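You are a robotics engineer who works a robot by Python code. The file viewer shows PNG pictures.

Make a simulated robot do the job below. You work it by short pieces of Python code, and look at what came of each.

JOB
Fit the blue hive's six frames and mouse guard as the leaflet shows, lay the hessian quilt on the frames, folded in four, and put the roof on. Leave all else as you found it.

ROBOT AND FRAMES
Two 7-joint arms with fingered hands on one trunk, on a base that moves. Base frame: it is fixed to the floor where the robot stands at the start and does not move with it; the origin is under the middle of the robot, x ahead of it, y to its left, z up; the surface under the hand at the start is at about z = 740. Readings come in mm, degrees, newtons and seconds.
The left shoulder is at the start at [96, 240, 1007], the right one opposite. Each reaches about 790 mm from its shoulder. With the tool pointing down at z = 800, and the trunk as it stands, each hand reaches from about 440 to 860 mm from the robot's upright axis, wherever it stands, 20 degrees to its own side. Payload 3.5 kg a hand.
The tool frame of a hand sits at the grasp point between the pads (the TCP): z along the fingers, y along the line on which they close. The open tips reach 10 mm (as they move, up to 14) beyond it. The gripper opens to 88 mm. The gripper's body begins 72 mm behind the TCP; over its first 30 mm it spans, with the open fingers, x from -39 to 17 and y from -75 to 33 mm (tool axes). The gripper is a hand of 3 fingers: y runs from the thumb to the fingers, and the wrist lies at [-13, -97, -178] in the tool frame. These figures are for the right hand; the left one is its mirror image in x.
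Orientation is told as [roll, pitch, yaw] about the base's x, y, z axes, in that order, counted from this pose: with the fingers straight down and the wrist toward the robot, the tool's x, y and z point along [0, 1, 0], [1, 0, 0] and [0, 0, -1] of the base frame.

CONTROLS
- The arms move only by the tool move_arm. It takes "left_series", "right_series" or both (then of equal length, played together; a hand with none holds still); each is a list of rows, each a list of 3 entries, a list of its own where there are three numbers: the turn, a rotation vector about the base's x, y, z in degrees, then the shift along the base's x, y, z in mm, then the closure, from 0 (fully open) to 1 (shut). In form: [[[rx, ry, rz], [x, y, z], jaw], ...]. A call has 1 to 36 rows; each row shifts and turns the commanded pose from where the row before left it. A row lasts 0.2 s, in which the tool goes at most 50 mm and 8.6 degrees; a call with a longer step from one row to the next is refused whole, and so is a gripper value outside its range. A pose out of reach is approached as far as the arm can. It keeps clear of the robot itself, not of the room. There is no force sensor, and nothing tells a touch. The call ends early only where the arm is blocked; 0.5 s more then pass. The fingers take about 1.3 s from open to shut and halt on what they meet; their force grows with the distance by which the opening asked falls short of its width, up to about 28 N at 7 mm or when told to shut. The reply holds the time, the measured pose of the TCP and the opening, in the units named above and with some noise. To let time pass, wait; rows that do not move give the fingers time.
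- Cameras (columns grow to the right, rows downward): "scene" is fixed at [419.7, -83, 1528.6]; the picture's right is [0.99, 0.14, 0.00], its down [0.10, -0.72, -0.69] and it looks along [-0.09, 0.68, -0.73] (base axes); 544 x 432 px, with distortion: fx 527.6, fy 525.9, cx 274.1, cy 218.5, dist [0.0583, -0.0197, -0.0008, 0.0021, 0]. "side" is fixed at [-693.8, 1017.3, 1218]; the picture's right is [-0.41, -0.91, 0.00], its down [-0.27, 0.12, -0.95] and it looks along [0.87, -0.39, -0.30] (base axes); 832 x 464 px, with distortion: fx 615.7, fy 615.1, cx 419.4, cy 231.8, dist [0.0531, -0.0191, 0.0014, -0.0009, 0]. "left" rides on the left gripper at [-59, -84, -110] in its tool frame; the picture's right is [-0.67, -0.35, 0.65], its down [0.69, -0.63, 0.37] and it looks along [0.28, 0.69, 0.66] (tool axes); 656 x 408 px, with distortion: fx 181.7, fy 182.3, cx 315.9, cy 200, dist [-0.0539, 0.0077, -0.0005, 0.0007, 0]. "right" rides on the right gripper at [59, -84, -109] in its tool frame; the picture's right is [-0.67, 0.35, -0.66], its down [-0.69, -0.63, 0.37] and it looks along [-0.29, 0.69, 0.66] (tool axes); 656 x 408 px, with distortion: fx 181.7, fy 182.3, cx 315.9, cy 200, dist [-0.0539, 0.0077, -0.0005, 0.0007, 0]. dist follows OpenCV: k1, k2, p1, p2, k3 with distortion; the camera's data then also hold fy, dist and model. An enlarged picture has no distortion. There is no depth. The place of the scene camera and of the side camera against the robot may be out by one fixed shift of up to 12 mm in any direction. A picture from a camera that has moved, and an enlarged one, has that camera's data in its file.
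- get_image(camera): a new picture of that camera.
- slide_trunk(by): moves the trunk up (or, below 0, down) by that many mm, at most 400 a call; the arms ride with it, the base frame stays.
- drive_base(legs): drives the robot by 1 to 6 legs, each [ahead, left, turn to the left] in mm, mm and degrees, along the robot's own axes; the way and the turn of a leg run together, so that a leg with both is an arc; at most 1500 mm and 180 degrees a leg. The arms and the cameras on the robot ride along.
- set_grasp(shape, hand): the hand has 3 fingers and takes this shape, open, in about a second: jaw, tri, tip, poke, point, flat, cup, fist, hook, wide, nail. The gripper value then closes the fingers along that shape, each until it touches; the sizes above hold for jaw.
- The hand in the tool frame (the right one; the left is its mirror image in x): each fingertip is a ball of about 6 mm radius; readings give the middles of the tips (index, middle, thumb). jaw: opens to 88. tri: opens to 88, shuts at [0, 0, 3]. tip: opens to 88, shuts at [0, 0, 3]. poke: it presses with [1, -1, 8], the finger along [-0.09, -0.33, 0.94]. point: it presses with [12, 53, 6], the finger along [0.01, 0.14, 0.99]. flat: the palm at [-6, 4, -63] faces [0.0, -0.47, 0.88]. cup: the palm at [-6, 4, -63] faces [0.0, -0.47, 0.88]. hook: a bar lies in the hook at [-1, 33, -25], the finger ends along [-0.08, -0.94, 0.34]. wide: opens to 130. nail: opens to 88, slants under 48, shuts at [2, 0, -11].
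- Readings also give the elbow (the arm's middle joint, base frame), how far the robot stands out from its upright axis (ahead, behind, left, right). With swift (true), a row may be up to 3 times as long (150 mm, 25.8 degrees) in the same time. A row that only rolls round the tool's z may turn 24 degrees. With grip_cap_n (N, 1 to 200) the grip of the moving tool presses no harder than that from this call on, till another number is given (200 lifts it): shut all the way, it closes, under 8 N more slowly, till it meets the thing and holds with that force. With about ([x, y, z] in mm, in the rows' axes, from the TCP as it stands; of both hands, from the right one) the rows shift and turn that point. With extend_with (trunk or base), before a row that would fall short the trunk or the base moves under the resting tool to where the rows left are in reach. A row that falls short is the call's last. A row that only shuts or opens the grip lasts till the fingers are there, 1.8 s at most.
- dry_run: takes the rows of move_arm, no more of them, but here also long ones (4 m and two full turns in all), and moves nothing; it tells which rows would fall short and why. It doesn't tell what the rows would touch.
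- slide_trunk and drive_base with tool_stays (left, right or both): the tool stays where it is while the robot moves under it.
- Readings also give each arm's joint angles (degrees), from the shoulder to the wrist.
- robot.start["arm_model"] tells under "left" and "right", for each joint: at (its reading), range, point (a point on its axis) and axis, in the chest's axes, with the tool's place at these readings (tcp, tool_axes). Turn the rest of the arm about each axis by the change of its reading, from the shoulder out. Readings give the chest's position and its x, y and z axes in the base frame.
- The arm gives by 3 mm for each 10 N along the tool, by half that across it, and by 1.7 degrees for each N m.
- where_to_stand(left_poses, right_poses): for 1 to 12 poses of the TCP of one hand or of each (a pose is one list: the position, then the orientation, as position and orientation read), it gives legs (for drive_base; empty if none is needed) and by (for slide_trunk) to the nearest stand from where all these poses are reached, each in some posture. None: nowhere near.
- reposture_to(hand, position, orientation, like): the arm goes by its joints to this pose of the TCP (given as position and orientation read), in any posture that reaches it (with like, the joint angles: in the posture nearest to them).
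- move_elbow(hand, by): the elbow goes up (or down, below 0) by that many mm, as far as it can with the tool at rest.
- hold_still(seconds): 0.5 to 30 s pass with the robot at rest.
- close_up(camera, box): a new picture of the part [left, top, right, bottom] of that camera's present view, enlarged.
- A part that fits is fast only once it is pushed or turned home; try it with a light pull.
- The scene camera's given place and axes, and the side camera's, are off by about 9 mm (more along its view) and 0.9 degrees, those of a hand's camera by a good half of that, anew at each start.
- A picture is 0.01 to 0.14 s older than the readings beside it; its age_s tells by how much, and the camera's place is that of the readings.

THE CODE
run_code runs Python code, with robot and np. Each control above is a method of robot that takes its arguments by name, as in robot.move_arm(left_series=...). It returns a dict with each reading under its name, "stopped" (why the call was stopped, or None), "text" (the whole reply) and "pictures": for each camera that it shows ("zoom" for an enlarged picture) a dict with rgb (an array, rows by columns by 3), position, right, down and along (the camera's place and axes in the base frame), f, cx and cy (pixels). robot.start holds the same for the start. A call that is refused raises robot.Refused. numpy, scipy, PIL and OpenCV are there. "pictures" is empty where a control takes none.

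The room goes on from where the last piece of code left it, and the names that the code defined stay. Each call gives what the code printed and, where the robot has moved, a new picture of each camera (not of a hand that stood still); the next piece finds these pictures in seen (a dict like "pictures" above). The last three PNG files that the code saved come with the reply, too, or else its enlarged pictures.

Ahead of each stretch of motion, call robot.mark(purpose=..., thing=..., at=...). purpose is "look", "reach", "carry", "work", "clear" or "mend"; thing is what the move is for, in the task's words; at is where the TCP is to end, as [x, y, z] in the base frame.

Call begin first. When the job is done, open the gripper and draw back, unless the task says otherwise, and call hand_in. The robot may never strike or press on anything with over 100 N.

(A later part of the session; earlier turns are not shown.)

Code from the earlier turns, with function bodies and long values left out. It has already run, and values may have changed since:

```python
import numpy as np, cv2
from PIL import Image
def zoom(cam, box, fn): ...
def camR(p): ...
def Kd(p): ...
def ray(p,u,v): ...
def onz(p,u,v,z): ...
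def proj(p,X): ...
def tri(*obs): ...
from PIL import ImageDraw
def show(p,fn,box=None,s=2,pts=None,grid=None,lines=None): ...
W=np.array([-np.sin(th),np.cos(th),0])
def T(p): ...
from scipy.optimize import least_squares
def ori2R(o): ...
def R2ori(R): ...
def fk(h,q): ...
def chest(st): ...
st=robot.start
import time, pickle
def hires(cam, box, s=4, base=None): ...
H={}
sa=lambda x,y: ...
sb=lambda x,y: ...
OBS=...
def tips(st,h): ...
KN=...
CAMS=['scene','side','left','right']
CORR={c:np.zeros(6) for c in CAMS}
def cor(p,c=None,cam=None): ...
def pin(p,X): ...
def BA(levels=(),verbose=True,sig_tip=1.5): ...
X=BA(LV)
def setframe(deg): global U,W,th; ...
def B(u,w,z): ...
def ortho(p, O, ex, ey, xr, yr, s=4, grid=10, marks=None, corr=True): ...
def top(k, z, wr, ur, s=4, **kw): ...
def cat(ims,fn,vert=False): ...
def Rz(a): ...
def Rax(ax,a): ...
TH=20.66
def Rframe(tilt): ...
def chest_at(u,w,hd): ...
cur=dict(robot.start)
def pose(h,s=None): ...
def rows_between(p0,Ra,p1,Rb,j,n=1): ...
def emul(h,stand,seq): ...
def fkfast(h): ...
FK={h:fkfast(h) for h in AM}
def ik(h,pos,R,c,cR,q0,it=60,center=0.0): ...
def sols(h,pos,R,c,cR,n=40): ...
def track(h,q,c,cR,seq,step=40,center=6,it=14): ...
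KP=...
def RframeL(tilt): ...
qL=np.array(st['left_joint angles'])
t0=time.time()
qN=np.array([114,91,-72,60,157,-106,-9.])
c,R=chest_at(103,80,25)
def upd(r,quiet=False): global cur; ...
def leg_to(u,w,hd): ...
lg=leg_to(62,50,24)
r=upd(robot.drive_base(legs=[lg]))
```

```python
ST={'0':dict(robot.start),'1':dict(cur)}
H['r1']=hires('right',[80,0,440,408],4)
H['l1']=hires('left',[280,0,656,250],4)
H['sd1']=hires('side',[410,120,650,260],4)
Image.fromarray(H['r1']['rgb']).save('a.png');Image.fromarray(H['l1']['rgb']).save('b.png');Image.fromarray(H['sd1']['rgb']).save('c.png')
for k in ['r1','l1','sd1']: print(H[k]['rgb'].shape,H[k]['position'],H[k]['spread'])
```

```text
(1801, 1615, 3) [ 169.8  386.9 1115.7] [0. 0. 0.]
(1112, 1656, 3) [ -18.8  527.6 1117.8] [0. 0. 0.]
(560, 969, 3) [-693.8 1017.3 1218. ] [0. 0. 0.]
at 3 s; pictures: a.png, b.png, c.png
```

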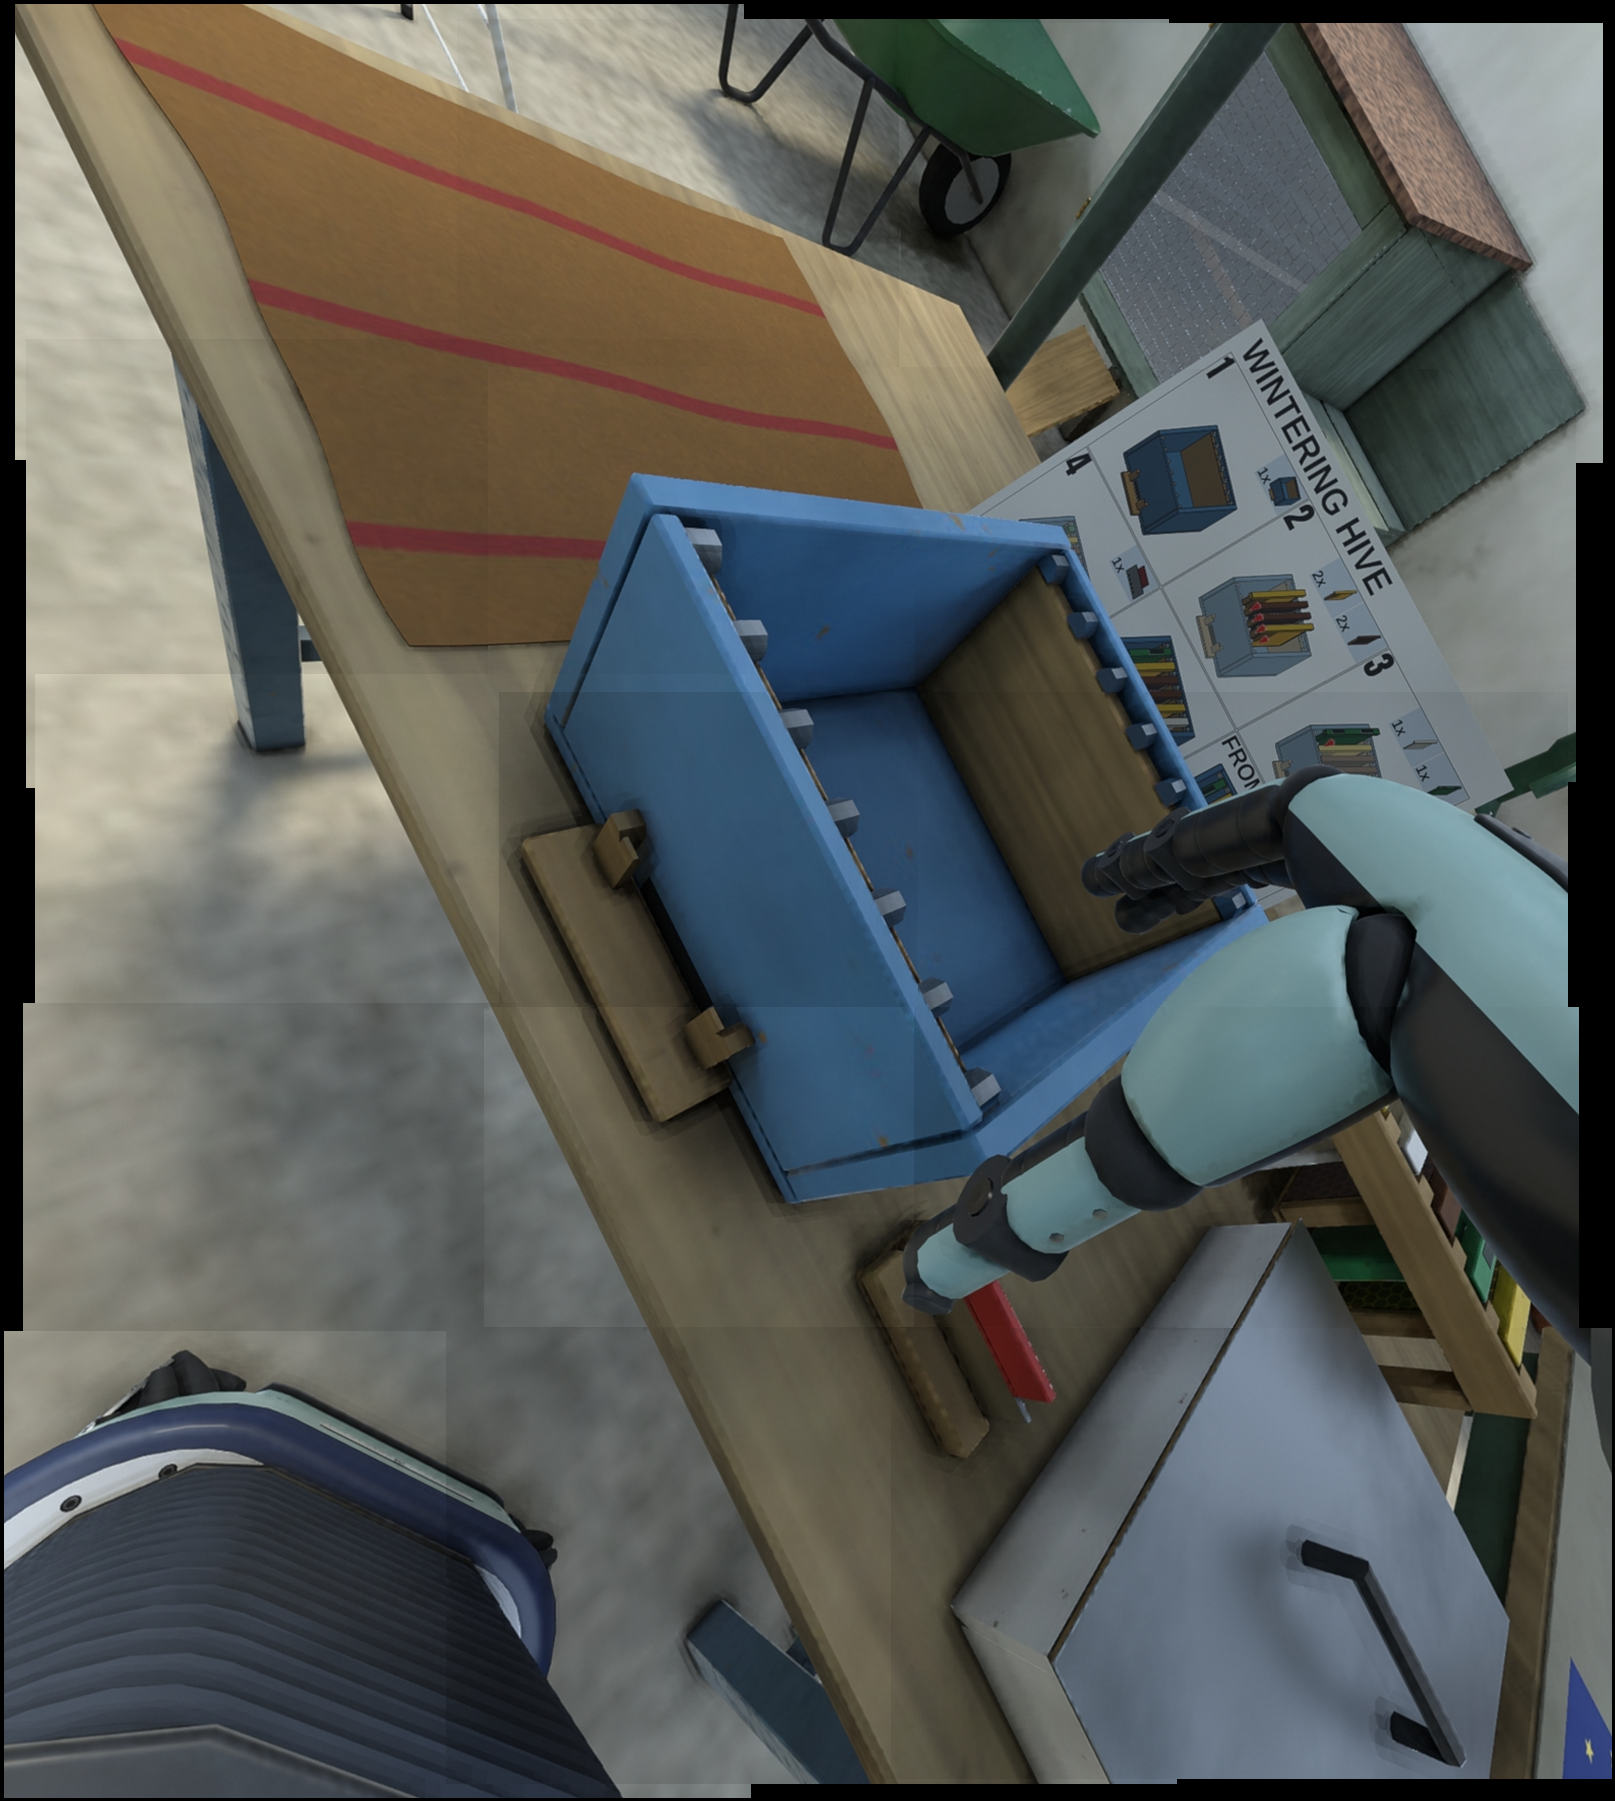

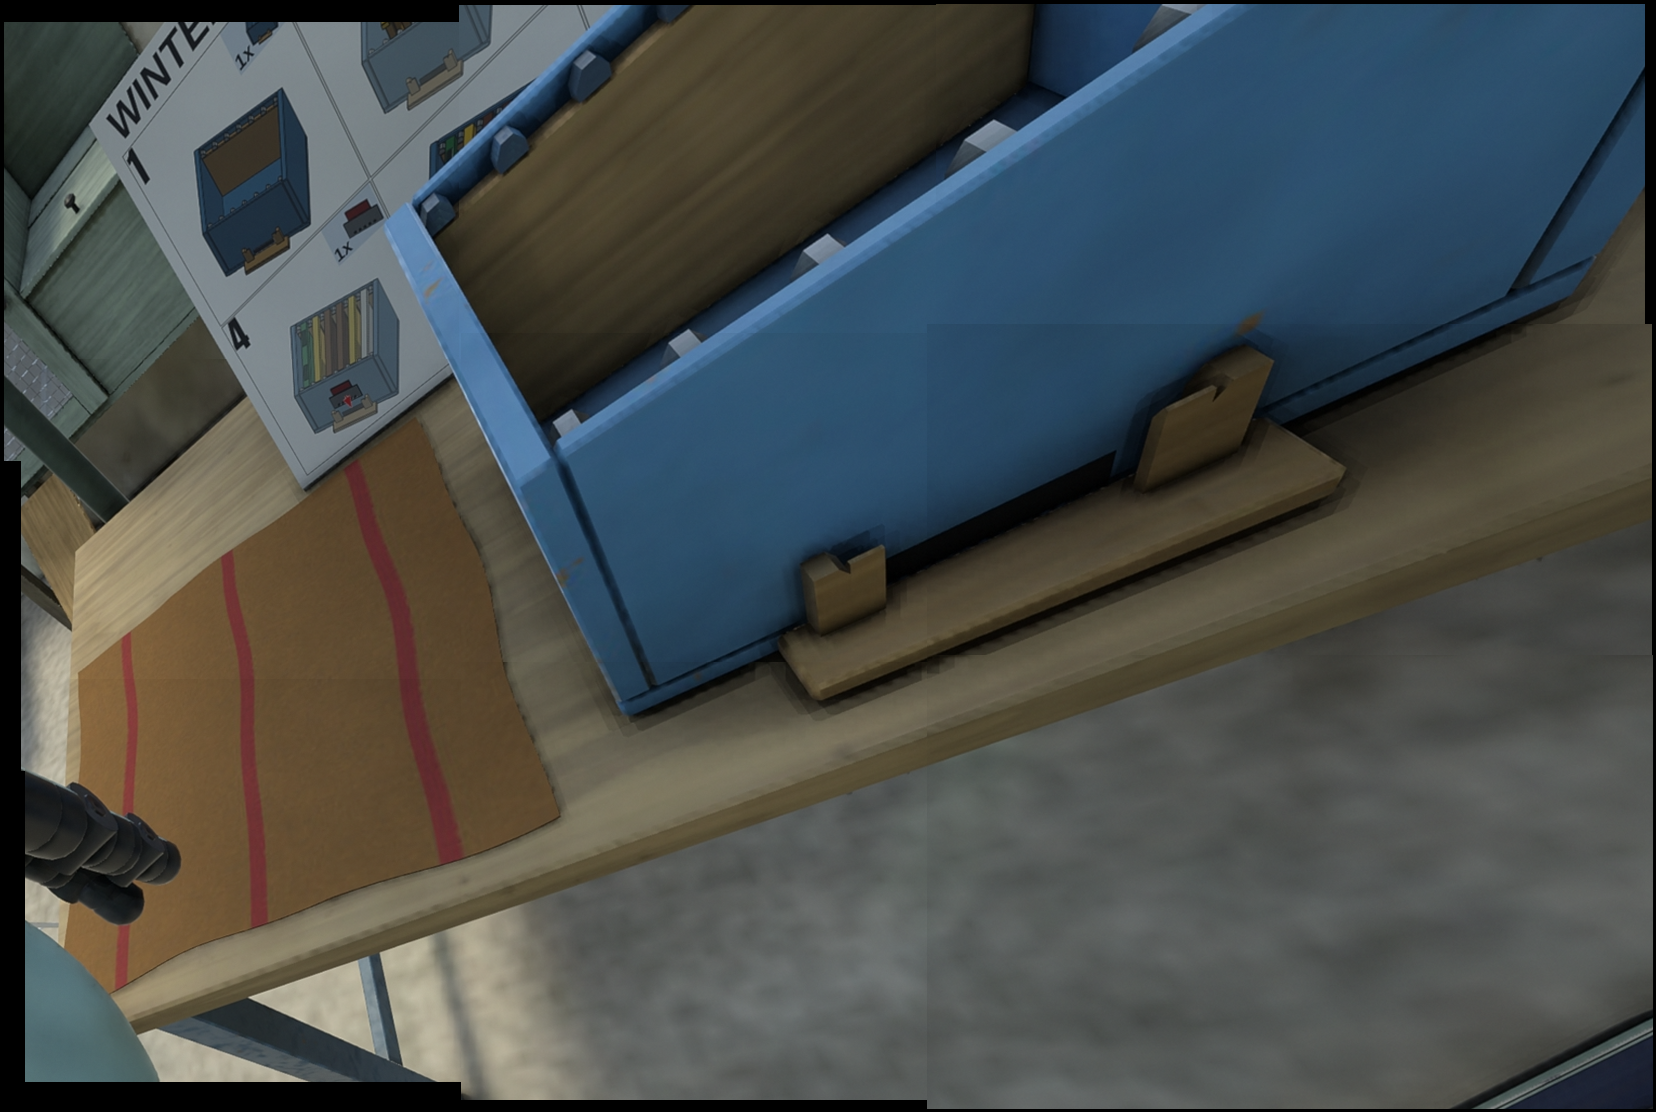

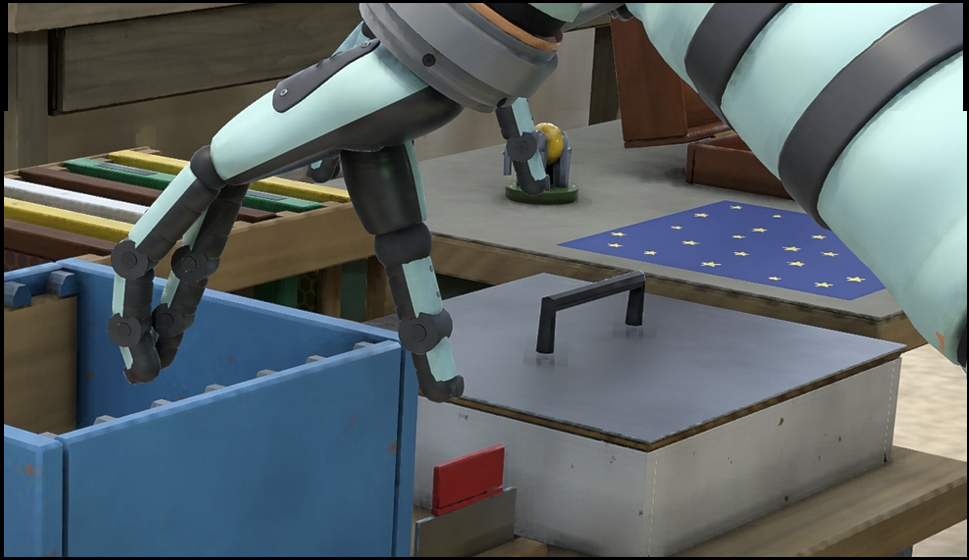

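```python
def addobs(k,d):
    for n,uv in d.items(): OBS.setdefault(n,{})[k]=uv
def crops(k,names,fn,half=24,s=4,P=None):
    p=cor(H[k]); ims=[]; info=[]
    for n in names:
        uv,d=pin(p,X[n] if P is None else P[n]); u,v=np.round(uv[0]).astype(int)
        if d[0]<0 or not(0<u<p['rgb'].shape[1] and 0<v<p['rgb'].shape[0]): continue
        im=Image.fromarray(p['rgb']).crop([u-half,v-half,u+half+1,v+half+1]).resize(((2*half+1)*s,)*2,Image.BICUBIC)
        a=np.array(im).astype(float); a=np.clip(a*(200/np.percentile(a,99)),0,255).astype(np.uint8); im=Image.fromarray(a)
        dr=ImageDraw.Draw(im); c=(half+.5)*s
        for t in range(-20,21,10):
            for t2 in range(-20,21,10): dr.point([(c+t*s,c+t2*s),(c+t*s+1,c+t2*s)],fill=(255,255,0))
        dr.ellipse([c-3,c-3,c+3,c+3],outline=(255,0,255)); dr.text((2,2),'%s %d,%d'%(n,u,v),fill=(255,255,0)); ims.append(im)
    w=ims[0].width+3; nc=min(8,len(ims)); o=Image.new('RGB',(w*nc,w*((len(ims)-1)//nc+1)))
    for i,im in enumerate(ims): o.paste(im,((i%nc)*w,(i//nc)*w))
    o.save(fn)
def planar(tag,O,ex,ey,xr,yr,views,s=3,half=21,srch=20,nmax=40,thr=0.85):
    G={k:cv2.cvtColor(np.array(ortho(H[k],O,ex,ey,xr,yr,s,grid=0)),cv2.COLOR_RGB2GRAY).astype(np.float32) for k in views}
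    G={k:cv2.GaussianBlur(g,(0,0),1.5) for k,g in G.items()}
    ref=views[0]; c=cv2.goodFeaturesToTrack(G[ref],nmax*3,0.03,14*s,blockSize=15); cnt={k:0 for k in views}
    for n in [n for n in OBS if n.startswith(tag+'_')]: del OBS[n]
    for i,(x,y) in enumerate(np.round(c[:,0]).astype(int)):
        m=half+srch
        if x<m or y<m or x>=G[ref].shape[1]-m or y>=G[ref].shape[0]-m: continue
        t=G[ref][y-half:y+half+1,x-half:x+half+1]; ob={ref:(x,y)}
        if t.min()<3: continue
        for k in views[1:]:
            r=cv2.matchTemplate(G[k][y-m:y+m+1,x-m:x+m+1],t,cv2.TM_CCOEFF_NORMED); _,mx,_,(a,b)=cv2.minMaxLoc(r)
            if mx<thr or a in(0,2*srch) or b in(0,2*srch): continue
            r2=r.copy(); r2[max(0,b-5):b+6,max(0,a-5):a+6]=-1
            if r2.max()>mx-0.04: continue
            da=.5*(r[b,a-1]-r[b,a+1])/(r[b,a-1]-2*mx+r[b,a+1]); db=.5*(r[b-1,a]-r[b+1,a])/(r[b-1,a]-2*mx+r[b+1,a])
            ob[k]=(x+a-srch+da,y+b-srch+db)
        if len(ob)>1:
            d={}
            for k,(a,b) in ob.items():
                P=O+(xr[0]+np.sign(xr[1]-xr[0])*a/s)*ex+(yr[1]-np.sign(yr[1]-yr[0])*b/s)*ey; d[k]=tuple(pin(cor(H[k]),P)[0][0]); cnt[k]+=1
            OBS['%s_%d'%(tag,i)]=d
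    print(tag,cnt)
LO=B(790,640,745.7); Ley=B(147,0,260); Ley/=np.linalg.norm(Ley)
planar('leaf',LO,-W,Ley,(0,415),(0,300),['sc0','sd0','r1','l1','r0'])
crops('r1',[n for n in X],'a.png'); crops('l1',[n for n in X],'b.png')
cat([ortho(H[k],LO,-W,Ley,(0,415),(0,300),1.5,grid=50) for k in ['sc0','sd0','r1']],'c.png')
```

```text
leaf {'sc0': 84, 'sd0': 69, 'r1': 60, 'l1': 30, 'r0': 4}
at 3 s; pictures: a.png, b.png, c.png
```

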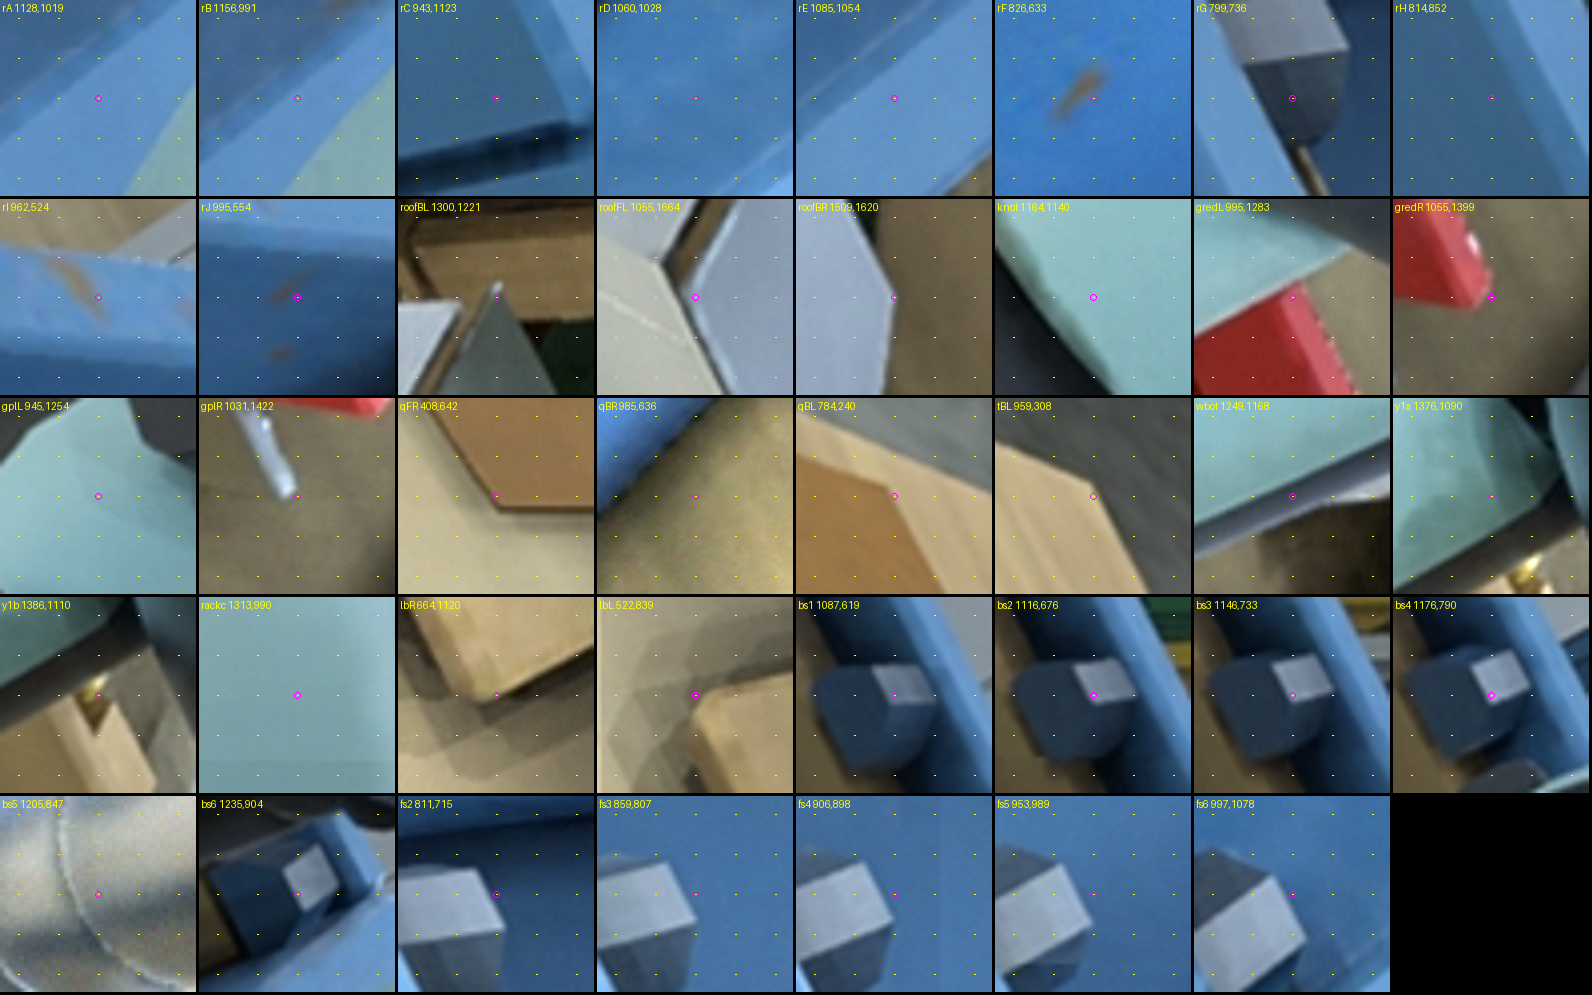

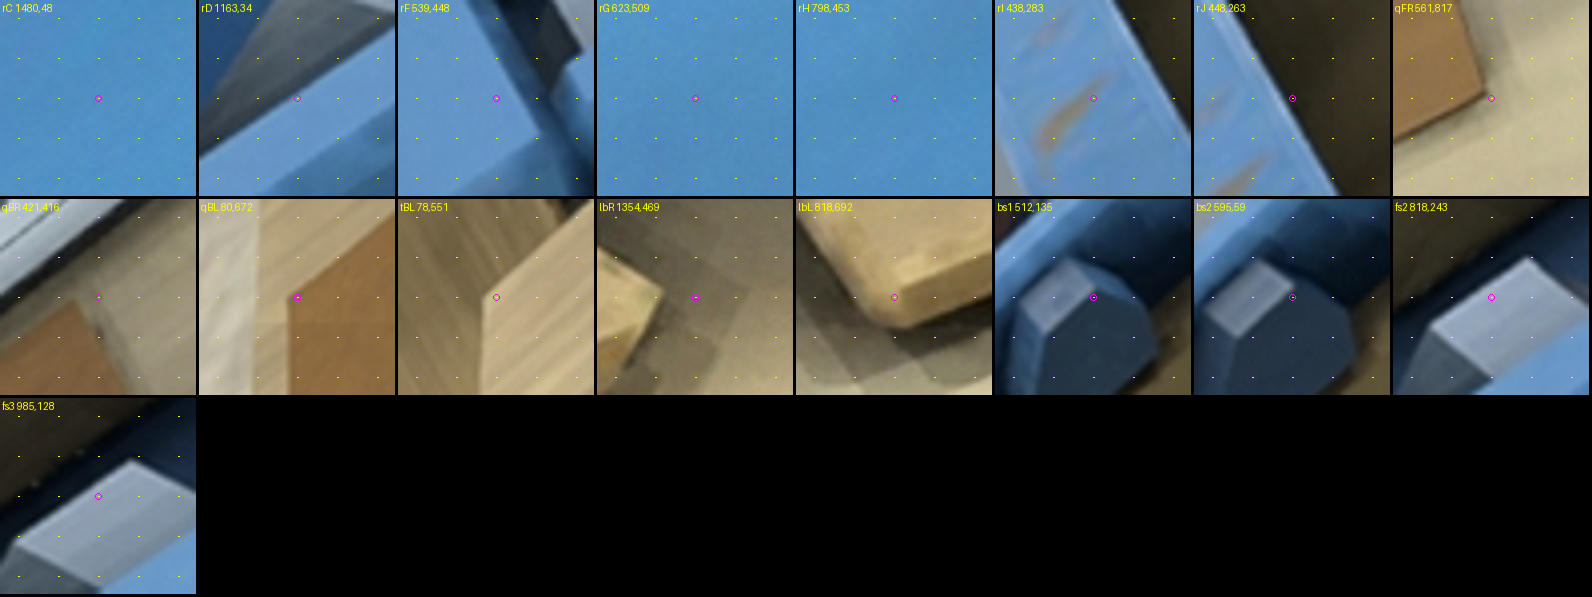

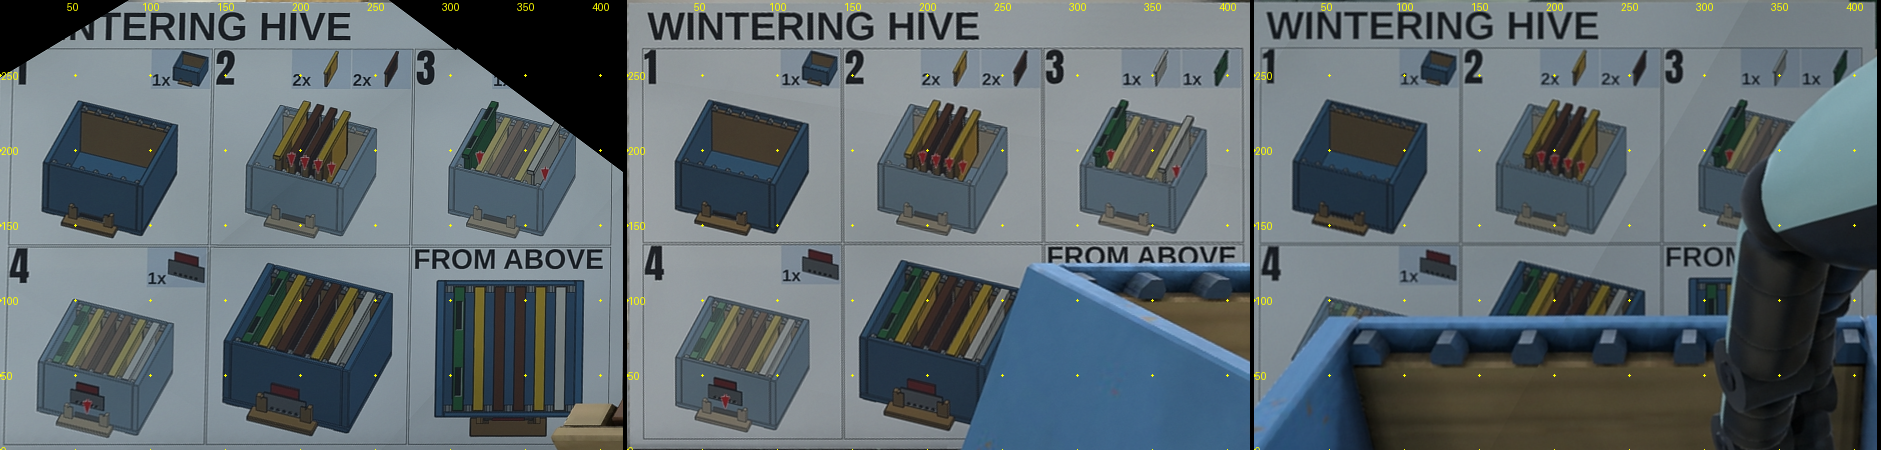

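```python
sp=['bs%d'%i for i in range(1,7)]+['fs%d'%i for i in range(2,7)]
crops('sc0',sp,'a.png');crops('sd0',sp,'b.png');crops('l0',sp,'c.png')
```

```text
at 3 s; pictures: a.png, b.png, c.png
```

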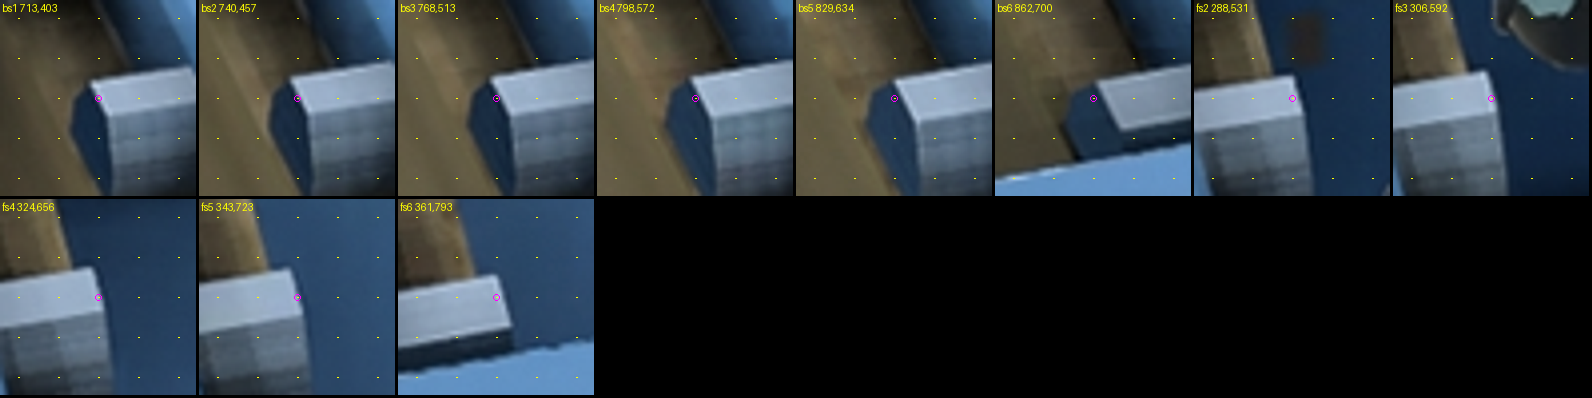

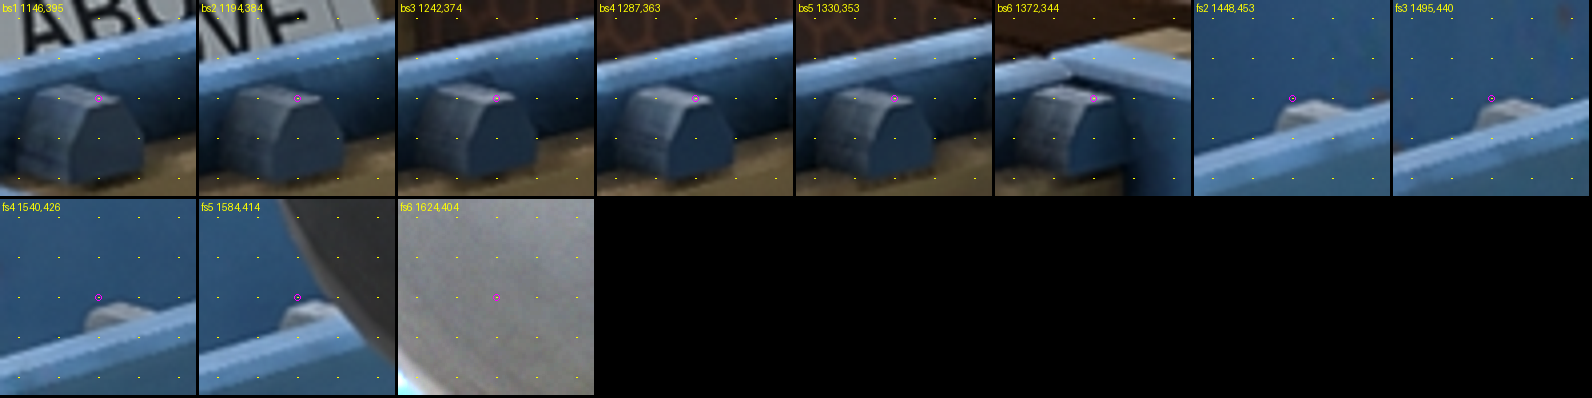

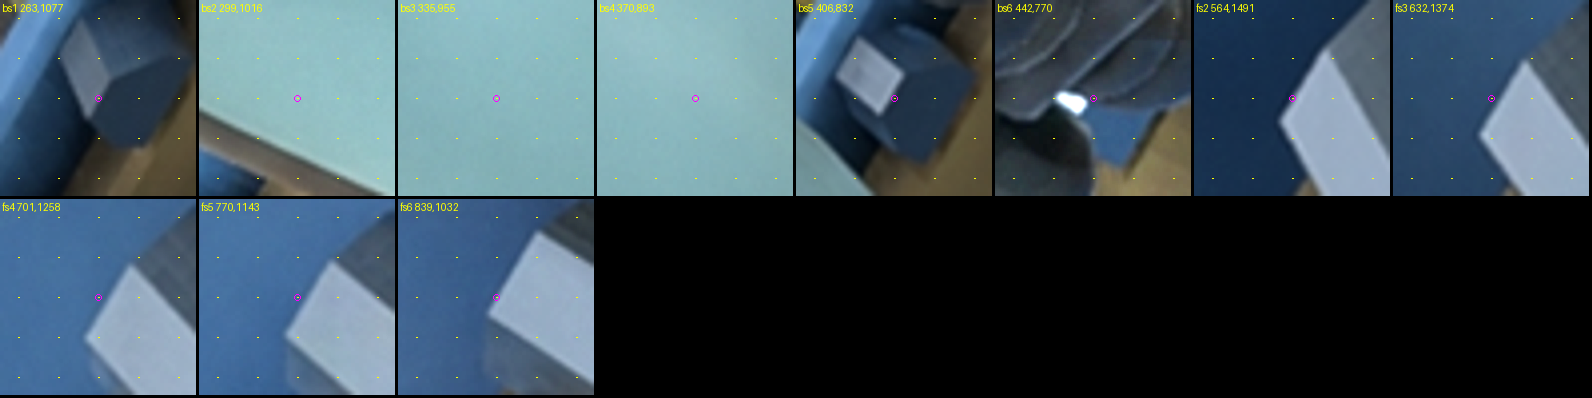

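```python
def cp_(u,v,x,y): return (u+((x%199)-98)/4, v+((y%199)-98)/4)
for n in sp: del OBS[n]
def spc(k,n,u,v,a,b):
    if a: OBS.setdefault(n+'L',{})[k]=cp_(u,v,*a)
    if b: OBS.setdefault(n+'R',{})[k]=cp_(u,v,*b)
for a in [('bs1',713,403,(90,82),(108,116)),('bs2',740,457,(290,78),(308,115)),('bs3',768,513,(490,78),(510,116)),('bs4',798,572,(691,77),(711,119)),('bs5',829,634,(893,80),(916,124)),('bs6',862,700,(1097,83),(1121,130)),
 ('fs2',288,531,(1294,75),(1303,113)),('fs3',306,592,(1486,71),(1497,111)),('fs4',324,656,(93,267),(103,310)),('fs5',343,723,(290,269),(303,315)),('fs6',361,793,(498,274),(512,324))]: spc('sc0',*a)
for a in [('bs1',1146,395,(92,105),(120,100)),('bs2',1194,384,(294,106),(321,100)),('bs3',1242,374,(488,103),(515,98)),('bs4',1287,363,(686,105),(712,100)),('bs5',1330,353,(887,104),(912,99)),('bs6',1372,344,(1088,103),(1113,97))]: spc('sd0',*a)
for a in [('bs1',263,1077,(88,119),(110,79)),('bs5',406,832,(880,115),(904,75)),('fs2',564,1491,(1280,121),(1325,48)),('fs3',632,1374,(1479,135),(1525,61)),('fs4',701,1258,(85,338),(130,264)),('fs5',770,1143,(285,334),(331,260)),('fs6',839,1032,(488,315),(538,231))]: spc('l0',*a)
addobs('r1',dict(rF=(822.3,631.5),rI=(957,521),rJ=(993,552),roofBL=(1300,1217.5),roofFL=(1052.5,1663),roofBR=(1509,1620),gplR=(1029,1421),qFR=(408.7,644.7),qBL=(782.5,237.7),tBL=(959,305),
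 bs1L=(1081.5,611.2),bs1R=(1086.2,621),bs2L=(1110.7,668.2),bs2R=(1115.5,678),bs3L=(1140.7,724.2),bs3R=(1145.7,734.5),bs4L=(1170.7,781.7),bs4R=(1175.7,792),bs6L=(1231.5,898),bs6R=(1236.7,908.2),
 fs2L=(806,708.7),fs2R=(813.2,723.5),fs3L=(852,799.2),fs3R=(859.2,813.5),fs4L=(898.5,890),fs4R=(905.7,904.2),fs5L=(945.2,981.7),fs5R=(952.7,996.2),fs6L=(992.2,1073.7),fs6R=(1000.5,1089.2)))
addobs('l1',dict(rI=(431,287),qFR=(559.2,815.5),qBR=(415.2,416.5),qBL=(77.7,672),tBL=(74.7,551.5),bs1L=(500,144.7),bs1R=(513,132.5),bs2L=(581.2,69.5),bs2R=(595.5,56),fs2L=(802.7,250.2),fs2R=(826.7,233.5),fs3L=(964.5,139.2),fs3R=(993.2,119)))
OBS['rK']=dict(r1=(761,1038),l1=(1250,323),sd0=sa(967,639))
for n in ['lbL','lbR','y1a','y1b','wbot','rackc','gredR','gredL']: OBS.pop(n)
tl1,tr1=tips(ST['1'],'left'),tips(ST['1'],'right')
KN+=[('sd1',(143,366),tl1[1]),('sd1',(441,386),tl1[2]),('sd1',(534,182),tr1[2])]
def BA(levels=(),verbose=True,sig_tip=2.0):
    names=[n for n in OBS if len(OBS[n])>1]
    views=sorted({k for n in names for k in OBS[n]}|{k for k,_,_ in KN})
    hv=[k for k in views if H[k]['cam'] in('left','right')]
    idx={k:(np.array([i for i,n in enumerate(names) if k in OBS[n]],int),np.array([OBS[n][k] for n in names if k in OBS[n]],float)) for k in views}
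    wn=np.array([1.6 if '_' in n else 1. for n in names])
    def f(x,det=False):
        C={c:x[6*i:6*i+6] for i,c in enumerate(CAMS)}; D={k:x[24+6*i:30+6*i] for i,k in enumerate(hv)}
        P={k:cor(H[k],C[H[k]['cam']]+D.get(k,0)) for k in views}; Xp=None; r=[]; out={}
        for rep in range(2):
            A=np.zeros((len(names),3,3)); b=np.zeros((len(names),3))
            for k in views:
                ii,uv=idx[k]
                if not len(ii): continue
                p=P[k]; d=np.c_[(uv[:,0]-p['cx'])/p['f'],(uv[:,1]-p['cy'])/p['f'],np.ones(len(ii))]@camR(p); d/=np.linalg.norm(d,axis=1)[:,None]
                wgt=np.ones(len(ii)) if Xp is None else 1/((np.linalg.norm(Xp[ii]-p['position'],axis=1)/p['f'])**2+0.04)
                M=(np.eye(3)-d[:,:,None]*d[:,None,:])*wgt[:,None,None]; A[ii]+=M; b[ii]+=M@p['position']
            Xp=np.linalg.solve(A,b[...,None])[...,0]
        for k in views:
            ii,uv=idx[k]
            if not len(ii): continue
            q,d=pin(P[k],Xp[ii]); e=q-uv; sg=np.hypot(1.0,0.2*P[k]['f']/d)*wn[ii]; r.append((e/sg[:,None]).ravel())
            if det:
                for a,b_ in zip(ii,e): out.setdefault(names[a],{})[k]=np.round(b_,0).astype(int).tolist()
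        for j,(k,uv,Xk) in enumerate(KN):
            q,d=pin(P[k],Xk); e=(q[0]-uv)*d[0]/P[k]['f']; r.append(e/sig_tip)
            if det: out['kn%d'%j]={k:np.round(e,1).tolist()}
        for c in CAMS: r.append(C[c]/(np.array([8,8,12,.6,.6,.6]) if c in('scene','side') else np.array([4,4,6,.4,.4,.4])))
        for k in hv: r.append(D[k]/np.array([.3,.3,.3,.1,.1,.1]))
        for grp,sg in levels:
            z=Xp[[names.index(n) for n in grp if n in names],2]; r.append((z-z.mean())/sg)
        if det: return out,dict(zip(names,Xp))
        return np.concatenate(r)
    x0=np.r_[np.concatenate([CORR[c] for c in CAMS]),np.zeros(6*len(hv))]
    s=least_squares(f,x0,loss='soft_l1',f_scale=1.5,x_scale='jac',diff_step=None)
    for i,c in enumerate(CAMS): CORR[c]=s.x[6*i:6*i+6]
    for i,k in enumerate(hv): H[k]['D']=s.x[24+6*i:30+6*i]; print(k,np.round(H[k]['D'],2).tolist())
    cov=np.linalg.pinv(s.jac.T@s.jac); sd=np.sqrt(np.diag(cov))
    for i,c in enumerate(CAMS): print(c,np.round(CORR[c],2).tolist(),'+-',np.round(sd[6*i:6*i+6],2).tolist())
    o,Xd=f(s.x,True)
    if verbose:
        for n in o:
            if '_' not in n: print(n,T(Xd[n]) if n in Xd else '',o[n])
    bad=[n for n in o if '_' in n and max(np.abs(list(o[n].values())).ravel())>5]
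    for n in bad: del OBS[n]
    print('cost',s.cost,len(s.fun),'dropped',len(bad))
    return Xd
_cor0=cor
def cor(p,c=None,cam=None):
    if c is None: c=CORR[cam or p['cam']]+p.get('D',0)
    return _cor0(p,c)
LV=[([n+s for n in sp for s in 'LR'],0.5),(['qFR','qBR','qBL','knot','tBL'],1.5),(['roofBL','roofFL','roofBR'],0.5)]
X=BA(LV,False); X=BA(LV)
```

```text
l0 [-0.16, -0.06, 0.17, -0.07, 0.06, -0.0]
l1 [0.14, 0.05, -0.15, 0.05, -0.03, -0.0]
r0 [-0.05, 0.07, -0.11, -0.04, -0.01, 0.1]
r1 [0.05, -0.09, 0.09, 0.04, 0.02, -0.07]
scene [-6.32, 1.37, -18.04, -0.62, 0.8, -0.21] +- [1.38, 1.1, 1.69, 0.07, 0.1, 0.08]
side [-6.6, -7.13, -9.88, -0.04, 0.23, 0.13] +- [2.23, 1.89, 2.84, 0.08, 0.1, 0.07]
left [-4.31, -1.16, 7.52, -0.23, 0.62, -0.13] +- [0.75, 0.7, 0.82, 0.1, 0.11, 0.1]
right [-0.96, -4.95, -9.28, -0.06, 0.19, 0.3] +- [0.66, 0.63, 0.8, 0.11, 0.1, 0.11]
cost 63.37338832541029 886 dropped 1
l0 [-0.14, -0.07, 0.16, -0.07, 0.06, -0.01]
l1 [0.12, 0.06, -0.14, 0.05, -0.03, -0.0]
r0 [-0.05, 0.04, -0.11, -0.03, -0.0, 0.12]
r1 [0.04, -0.06, 0.1, 0.03, 0.02, -0.09]
scene [-6.6, 1.39, -18.21, -0.63, 0.78, -0.22] +- [1.39, 1.1, 1.68, 0.07, 0.1, 0.08]
side [-6.71, -7.17, -10.29, -0.04, 0.23, 0.12] +- [2.23, 1.89, 2.84, 0.08, 0.1, 0.07]
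left [-4.34, -1.13, 7.5, -0.23, 0.62, -0.14] +- [0.75, 0.7, 0.82, 0.1, 0.11, 0.1]
right [-1.0, -5.04, -9.34, -0.05, 0.18, 0.31] +- [0.66, 0.63, 0.8, 0.1, 0.1, 0.12]
rF [538.2 491.3 834.4] {'l0': [-1, 0], 'r1': [0, -1], 'sc0': [0, 1]}
rG [544.5 468.9 762.5] {'l0': [0, 0], 'sc0': [0, 0]}
rH [520.6 400.  758.1] {'l0': [1, 0], 'sc0': [0, 0]}
rI [582.2 500.  912.7] {'l0': [0, 1], 'l1': [1, 0], 'r1': [0, 0], 'sc0': [1, -1]}
rJ [610.3 490.6 903.9] {'l0': [0, 0], 'r1': [0, 0], 'sc0': [0, 0]}
roofBL [693.1  39.3 817.1] {'l0': [-6, -1], 'r0': [-2, 0], 'r1': [-1, 2], 'sc0': [-1, 2]}
roofFL [415.1  39.1 816.6] {'l0': [0, 0], 'r0': [0, 0], 'r1': [0, -1], 'sd0': [1, 0]}
roofBR [ 694.7 -261.7  816.8] {'l0': [1, 1], 'r0': [1, -1], 'r1': [0, -1]}
knot [687.6 114.4 743. ] {'l0': [0, 1], 'r0': [3, 0], 'sc0': [-1, 0]}
gplL [465.2 183.7 791.2] {'l0': [0, 0], 'r0': [1, 0], 'sc0': [0, 0], 'sd0': [0, 0]}
gplR [465.5  94.9 791.3] {'l0': [-1, -1], 'r0': [-1, 1], 'r1': [0, 0], 'sc0': [-1, 0], 'sd0': [-1, 0]}
tBL [1013.   952.1  740.7] {'l0': [0, -1], 'l1': [0, 0], 'r1': [-1, 1], 'sc0': [0, -1], 'sd0': [0, 0]}
bs1L [652.7 449.4 910.1] {'l0': [0, 0], 'l1': [0, -1], 'r1': [0, 0], 'sc0': [0, 0], 'sd0': [0, 0]}
bs1R [653.  443.5 909.9] {'l0': [1, 0], 'l1': [0, 0], 'r1': [0, 0], 'sc0': [0, 0], 'sd0': [0, 0]}
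bs5L [653.3 301.4 910. ] {'l0': [0, 0], 'sc0': [0, 0], 'sd0': [0, 0]}
bs5R [653.6 295.5 909.6] {'l0': [0, 0], 'sc0': [0, -1], 'sd0': [0, 0]}
fs2L [449.4 411.9 909.7] {'l0': [0, 0], 'l1': [0, 0], 'r1': [0, 0], 'sc0': [0, 0]}
fs2R [449.3 405.8 909.7] {'l0': [0, 0], 'l1': [0, 0], 'r1': [0, 0], 'sc0': [0, 0]}
fs3L [449.3 374.8 909.8] {'l0': [0, 0], 'l1': [0, -1], 'r1': [0, 0], 'sc0': [0, 0]}
fs3R [449.3 368.8 909.7] {'l0': [0, 0], 'l1': [0, 0], 'r1': [0, 0], 'sc0': [0, 0]}
fs4L [449.5 337.7 909.8] {'l0': [0, 0], 'r1': [0, 0], 'sc0': [0, 0]}
fs4R [449.5 331.8 909.7] {'l0': [0, 0], 'r1': [0, 0], 'sc0': [0, 0]}
fs5L [449.6 300.7 909.7] {'l0': [0, 0], 'r1': [0, 0], 'sc0': [0, 0]}
fs5R [449.6 294.7 909.5] {'l0': [0, 0], 'r1': [0, 0], 'sc0': [0, 0]}
fs6L [449.7 263.8 909.5] {'l0': [0, -1], 'r1': [0, 0], 'sc0': [0, 0]}
fs6R [449.7 257.4 909.7] {'l0': [0, 0], 'r1': [0, 0], 'sc0': [0, 0]}
qFR [391.5 551.  742.4] {'l1': [0, 0], 'r1': [0, -1], 'sc0': [0, 1], 'sd0': [0, 0]}
qBR [778.1 542.3 742.1] {'l1': [1, 0], 'sc0': [0, 0], 'sd0': [-1, -1]}
qBL [780.4 934.8 744.5] {'l1': [0, 0], 'r1': [0, 0], 'sc0': [0, 0], 'sd0': [0, 0]}
bs2L [652.8 412.5 909.9] {'l1': [0, 0], 'r1': [0, 0], 'sc0': [0, 0], 'sd0': [0, 0]}
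bs2R [653.1 406.5 909.6] {'l1': [0, 1], 'r1': [0, 0], 'sc0': [0, 0], 'sd0': [0, 0]}
rK [427.2 314.3 806.2] {'l1': [0, 1], 'r1': [0, 0], 'sd0': [0, 0]}
rA [576.1 237.  865.3] {'r0': [0, 0], 'sc0': [0, 0]}
rB [619.  237.5 856.5] {'r0': [0, 0], 'sc0': [0, 0]}
rC [492.  237.2 797. ] {'r0': [0, 0], 'sc0': [0, 0]}
rD [617.  236.  771.6] {'r0': [1, 1], 'sc0': [0, 0]}
rE [531.1 238.2 871.1] {'r0': [-1, -1], 'sc0': [0, 0]}
bs3L [652.9 375.7 909.9] {'r1': [0, 1], 'sc0': [0, 0], 'sd0': [0, 0]}
bs3R [653.2 369.6 909.6] {'r1': [0, 0], 'sc0': [0, 0], 'sd0': [0, 0]}
bs4L [653.2 338.7 909.8] {'r1': [0, 1], 'sc0': [0, 0], 'sd0': [0, 0]}
bs4R [653.4 332.6 909.5] {'r1': [0, 0], 'sc0': [0, 0], 'sd0': [0, 0]}
bs6L [653.4 264.2 909.6] {'r1': [0, 0], 'sc0': [0, 0], 'sd0': [0, 0]}
bs6R [653.5 258.  909.5] {'r1': [0, 0], 'sc0': [0, 0], 'sd0': [0, 0]}
kn0  {'sc0': [1.6, -3.1]}
kn1  {'sc0': [-0.7, -0.6]}
kn2  {'l0': [-3.5, -4.3]}
kn3  {'l0': [-0.5, 0.1]}
kn4  {'l0': [-0.8, 0.2]}
kn5  {'sd0': [1.3, 0.9]}
kn6  {'sd0': [0.3, 0.7]}
kn7  {'r0': [0.8, -3.0]}
kn8  {'r0': [-0.3, 0.7]}
kn9  {'r0': [-1.3, -0.5]}
kn10  {'sd0': [-0.4, 0.8]}
kn11  {'sd0': [0.3, 0.2]}
kn12  {'sd1': [1.5, 0.1]}
kn13  {'sd1': [0.2, -1.7]}
kn14  {'sd1': [1.4, 0.3]}
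cost 53.51423343192528 880 dropped 0
at 3 s; pictures: none, as the robot has not moved
```

```python
TH=20.87; setframe(TH)
print({n:T(X[n]) for n in ['bs1L','bs1R','bs6L','bs6R','fs2L','fs2R','fs6L','fs6R','bs3L','bs3R','fs3L','fs3R']})
lg=leg_to(103,80,24); print(lg)
r=upd(robot.drive_base(legs=[lg]))
c,R=chest(cur); qa=np.array(cur['right_joint angles'])
for tgt in [(837,97,990),(760,80,1040)]:
    qb,e,_=ik('right',B(*tgt),Rframe(5),c,R,np.array([99,62,-38,58,132,-105,-12.]),center=4,it=30); print(tgt,qb,e)
    for t in np.linspace(0,1,11):
        p,Rq,pts,_=FK['right'](qa+(qb-qa)*t); print('  ',T(R@p+c),'wrist',T(R@pts[5]+c),'elb',T(R@pts[3]+c),'cam',T(R@(p+Rq@np.array([59,-84,-109]))+c))
```

```text
{'bs1L': array([654.3, 447. , 910.1]), 'bs1R': array([654.7, 441.1, 909.9]), 'bs6L': array([654.3, 261.9, 909.6]), 'bs6R': array([654.5, 255.6, 909.5]), 'fs2L': array([450.9, 410.2, 909.7]), 'fs2R': array([450.8, 404.2, 909.7]), 'fs6L': array([450.7, 262.1, 909.5]), 'fs6R': array([450.7, 255.7, 909.7]), 'bs3L': array([654.3, 373.3, 909.9]), 'bs3R': array([654.5, 367.2, 909.6]), 'fs3L': array([450.7, 373.1, 909.8]), 'fs3R': array([450.7, 367.2, 909.7])}
[51.1, 15.5, 0.07]
stopped: None t 5.0
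left T [ 260.3  622.6 1006.8] ori [-0.1, 0.2, 45.0] gap 88.0 q [-25.9, 82.0, 85.0, 126.7, 134.1, -111.3, 62.4] elb [ -66.   601.7 1017.1]
right T [ 435.5  317.8 1005.8] ori [0.0, 0.0, 45.2] gap 87.6 q [150.0, 34.9, -82.7, 112.9, -117.8, 104.9, -103.1] elb [ 508.5   29.9 1238.6]
base [106.6  83.9] 24.5 chest [ 167.8  114.1 1015.1] [0.6692, 0.6716, -0.3181] [-105.0, 350.0]
(837, 97, 990) [  94.6   60.7  -34.4   57.8  132.7 -110.5  -11.3] 2.2737367544323206e-13
   [ 433.3  315.6 1009.7] wrist [ 350.2  264.  1187.4] elb [ 508.6   30.3 1240.7] cam [ 332.4  334.6 1118.7]
   [ 373.2  345.3 1025.3] wrist [ 388.1  269.4 1212.8] elb [ 531.4   20.6 1221.7] cam [ 340.8  347.4 1171.4]
   [ 332.6  380.9 1098.3] wrist [ 433.4  268.8 1234. ] elb [ 551.9    9.1 1201.4] cam [ 382.4  354.9 1237.1]
   [ 353.9  411.5 1211.3] wrist [ 484.8  261.4 1249.7] elb [ 569.8   -4.1 1180.2] cam [ 463.5  349.4 1292.3]
   [ 454.6  421.  1316.6] wrist [ 540.4  246.6 1258.6] elb [ 585.   -19.  1158.5] cam [ 569.9  325.5 1312.7]
   [ 610.2  398.1 1363.5] wrist [ 597.9  224.  1260.2] elb [ 597.3  -35.4 1136.7] cam [ 672.6  284.  1289.1]
   [ 766.4  345.3 1329.7] wrist [ 655.1  193.4 1254.2] elb [ 606.7  -53.2 1115. ] cam [ 744.9  232.4 1233.7]
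   [ 871.1  277.3 1234.4] wrist [ 709.4  155.1 1241.1] elb [ 613.2  -72.2 1094. ] cam [ 777.5  178.8 1171.6]
   [ 904.3  210.4 1122.8] wrist [ 758.6  109.6 1221.5] elb [ 616.8  -92.2 1074.1] cam [ 780.3  126.5 1125.3]
   [ 881.7  151.5 1036.3] wrist [ 800.7   57.5 1196.7] elb [ 617.5 -112.9 1055.5] cam [ 772.5   72.9 1101.9]
   [837.  97. 990.] wrist [ 834.1    0.1 1168.2] elb [ 615.6 -134.1 1038.6] cam [ 768.7   13.  1093.5]
(760, 80, 1040) [  94.1   73.8  -35.8   80.5  142.5 -108.8    2.7] 1.0247593068766006e-13
   [ 433.3  315.6 1009.7] wrist [ 350.2  264.  1187.4] elb [ 508.6   30.3 1240.7] cam [ 332.4  334.6 1118.7]
   [ 371.4  333.5 1020.7] wrist [ 387.6  261.2 1209.4] elb [ 533.6   14.1 1222.2] cam [ 341.   339.  1167.2]
   [ 326.7  358.6 1088.6] wrist [ 430.3  253.2 1227.5] elb [ 555.4   -4.2 1202.4] cam [ 380.6  340.1 1227.1]
   [ 340.3  382.7 1195.8] wrist [ 476.6  239.5 1240.9] elb [ 573.7  -24.4 1181.6] cam [ 455.7  330.9 1275.9]
   [ 428.8  391.9 1296.4] wrist [ 525.   219.7 1249.2] elb [ 588.1  -46.2 1160.6] cam [ 551.5  306.2 1292.1]
   [ 568.6  374.8 1343.6] wrist [ 573.4  193.7 1252.4] elb [ 598.6  -69.5 1140. ] cam [ 640.3  266.  1269.7]
   [ 709.2  330.9 1318. ] wrist [ 620.   161.5 1251. ] elb [ 605.1  -93.9 1120.3] cam [ 698.9  216.1 1222.4]
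   [ 802.9  270.2 1237.9] wrist [ 663.   123.5 1245.7] elb [ 607.7 -119.  1102.1] cam [ 720.5  162.9 1173.8]
   [ 830.9  205.1 1144.1] wrist [ 701.    80.5 1237.7] elb [ 606.6 -144.5 1085.9] cam [ 715.5  109.6 1143. ]
   [ 806.5  141.9 1073.5] wrist [ 732.7   33.3 1228. ] elb [ 602.1 -169.8 1072.3] cam [ 701.6   54.9 1135.4]
   [ 760.   80. 1040.] wrist [ 757.2  -16.9 1218.2] elb [ 594.4 -194.4 1061.6] cam [ 691.7   -4.  1143.5]
at 5 s; pictures: scene, right, left, side
```

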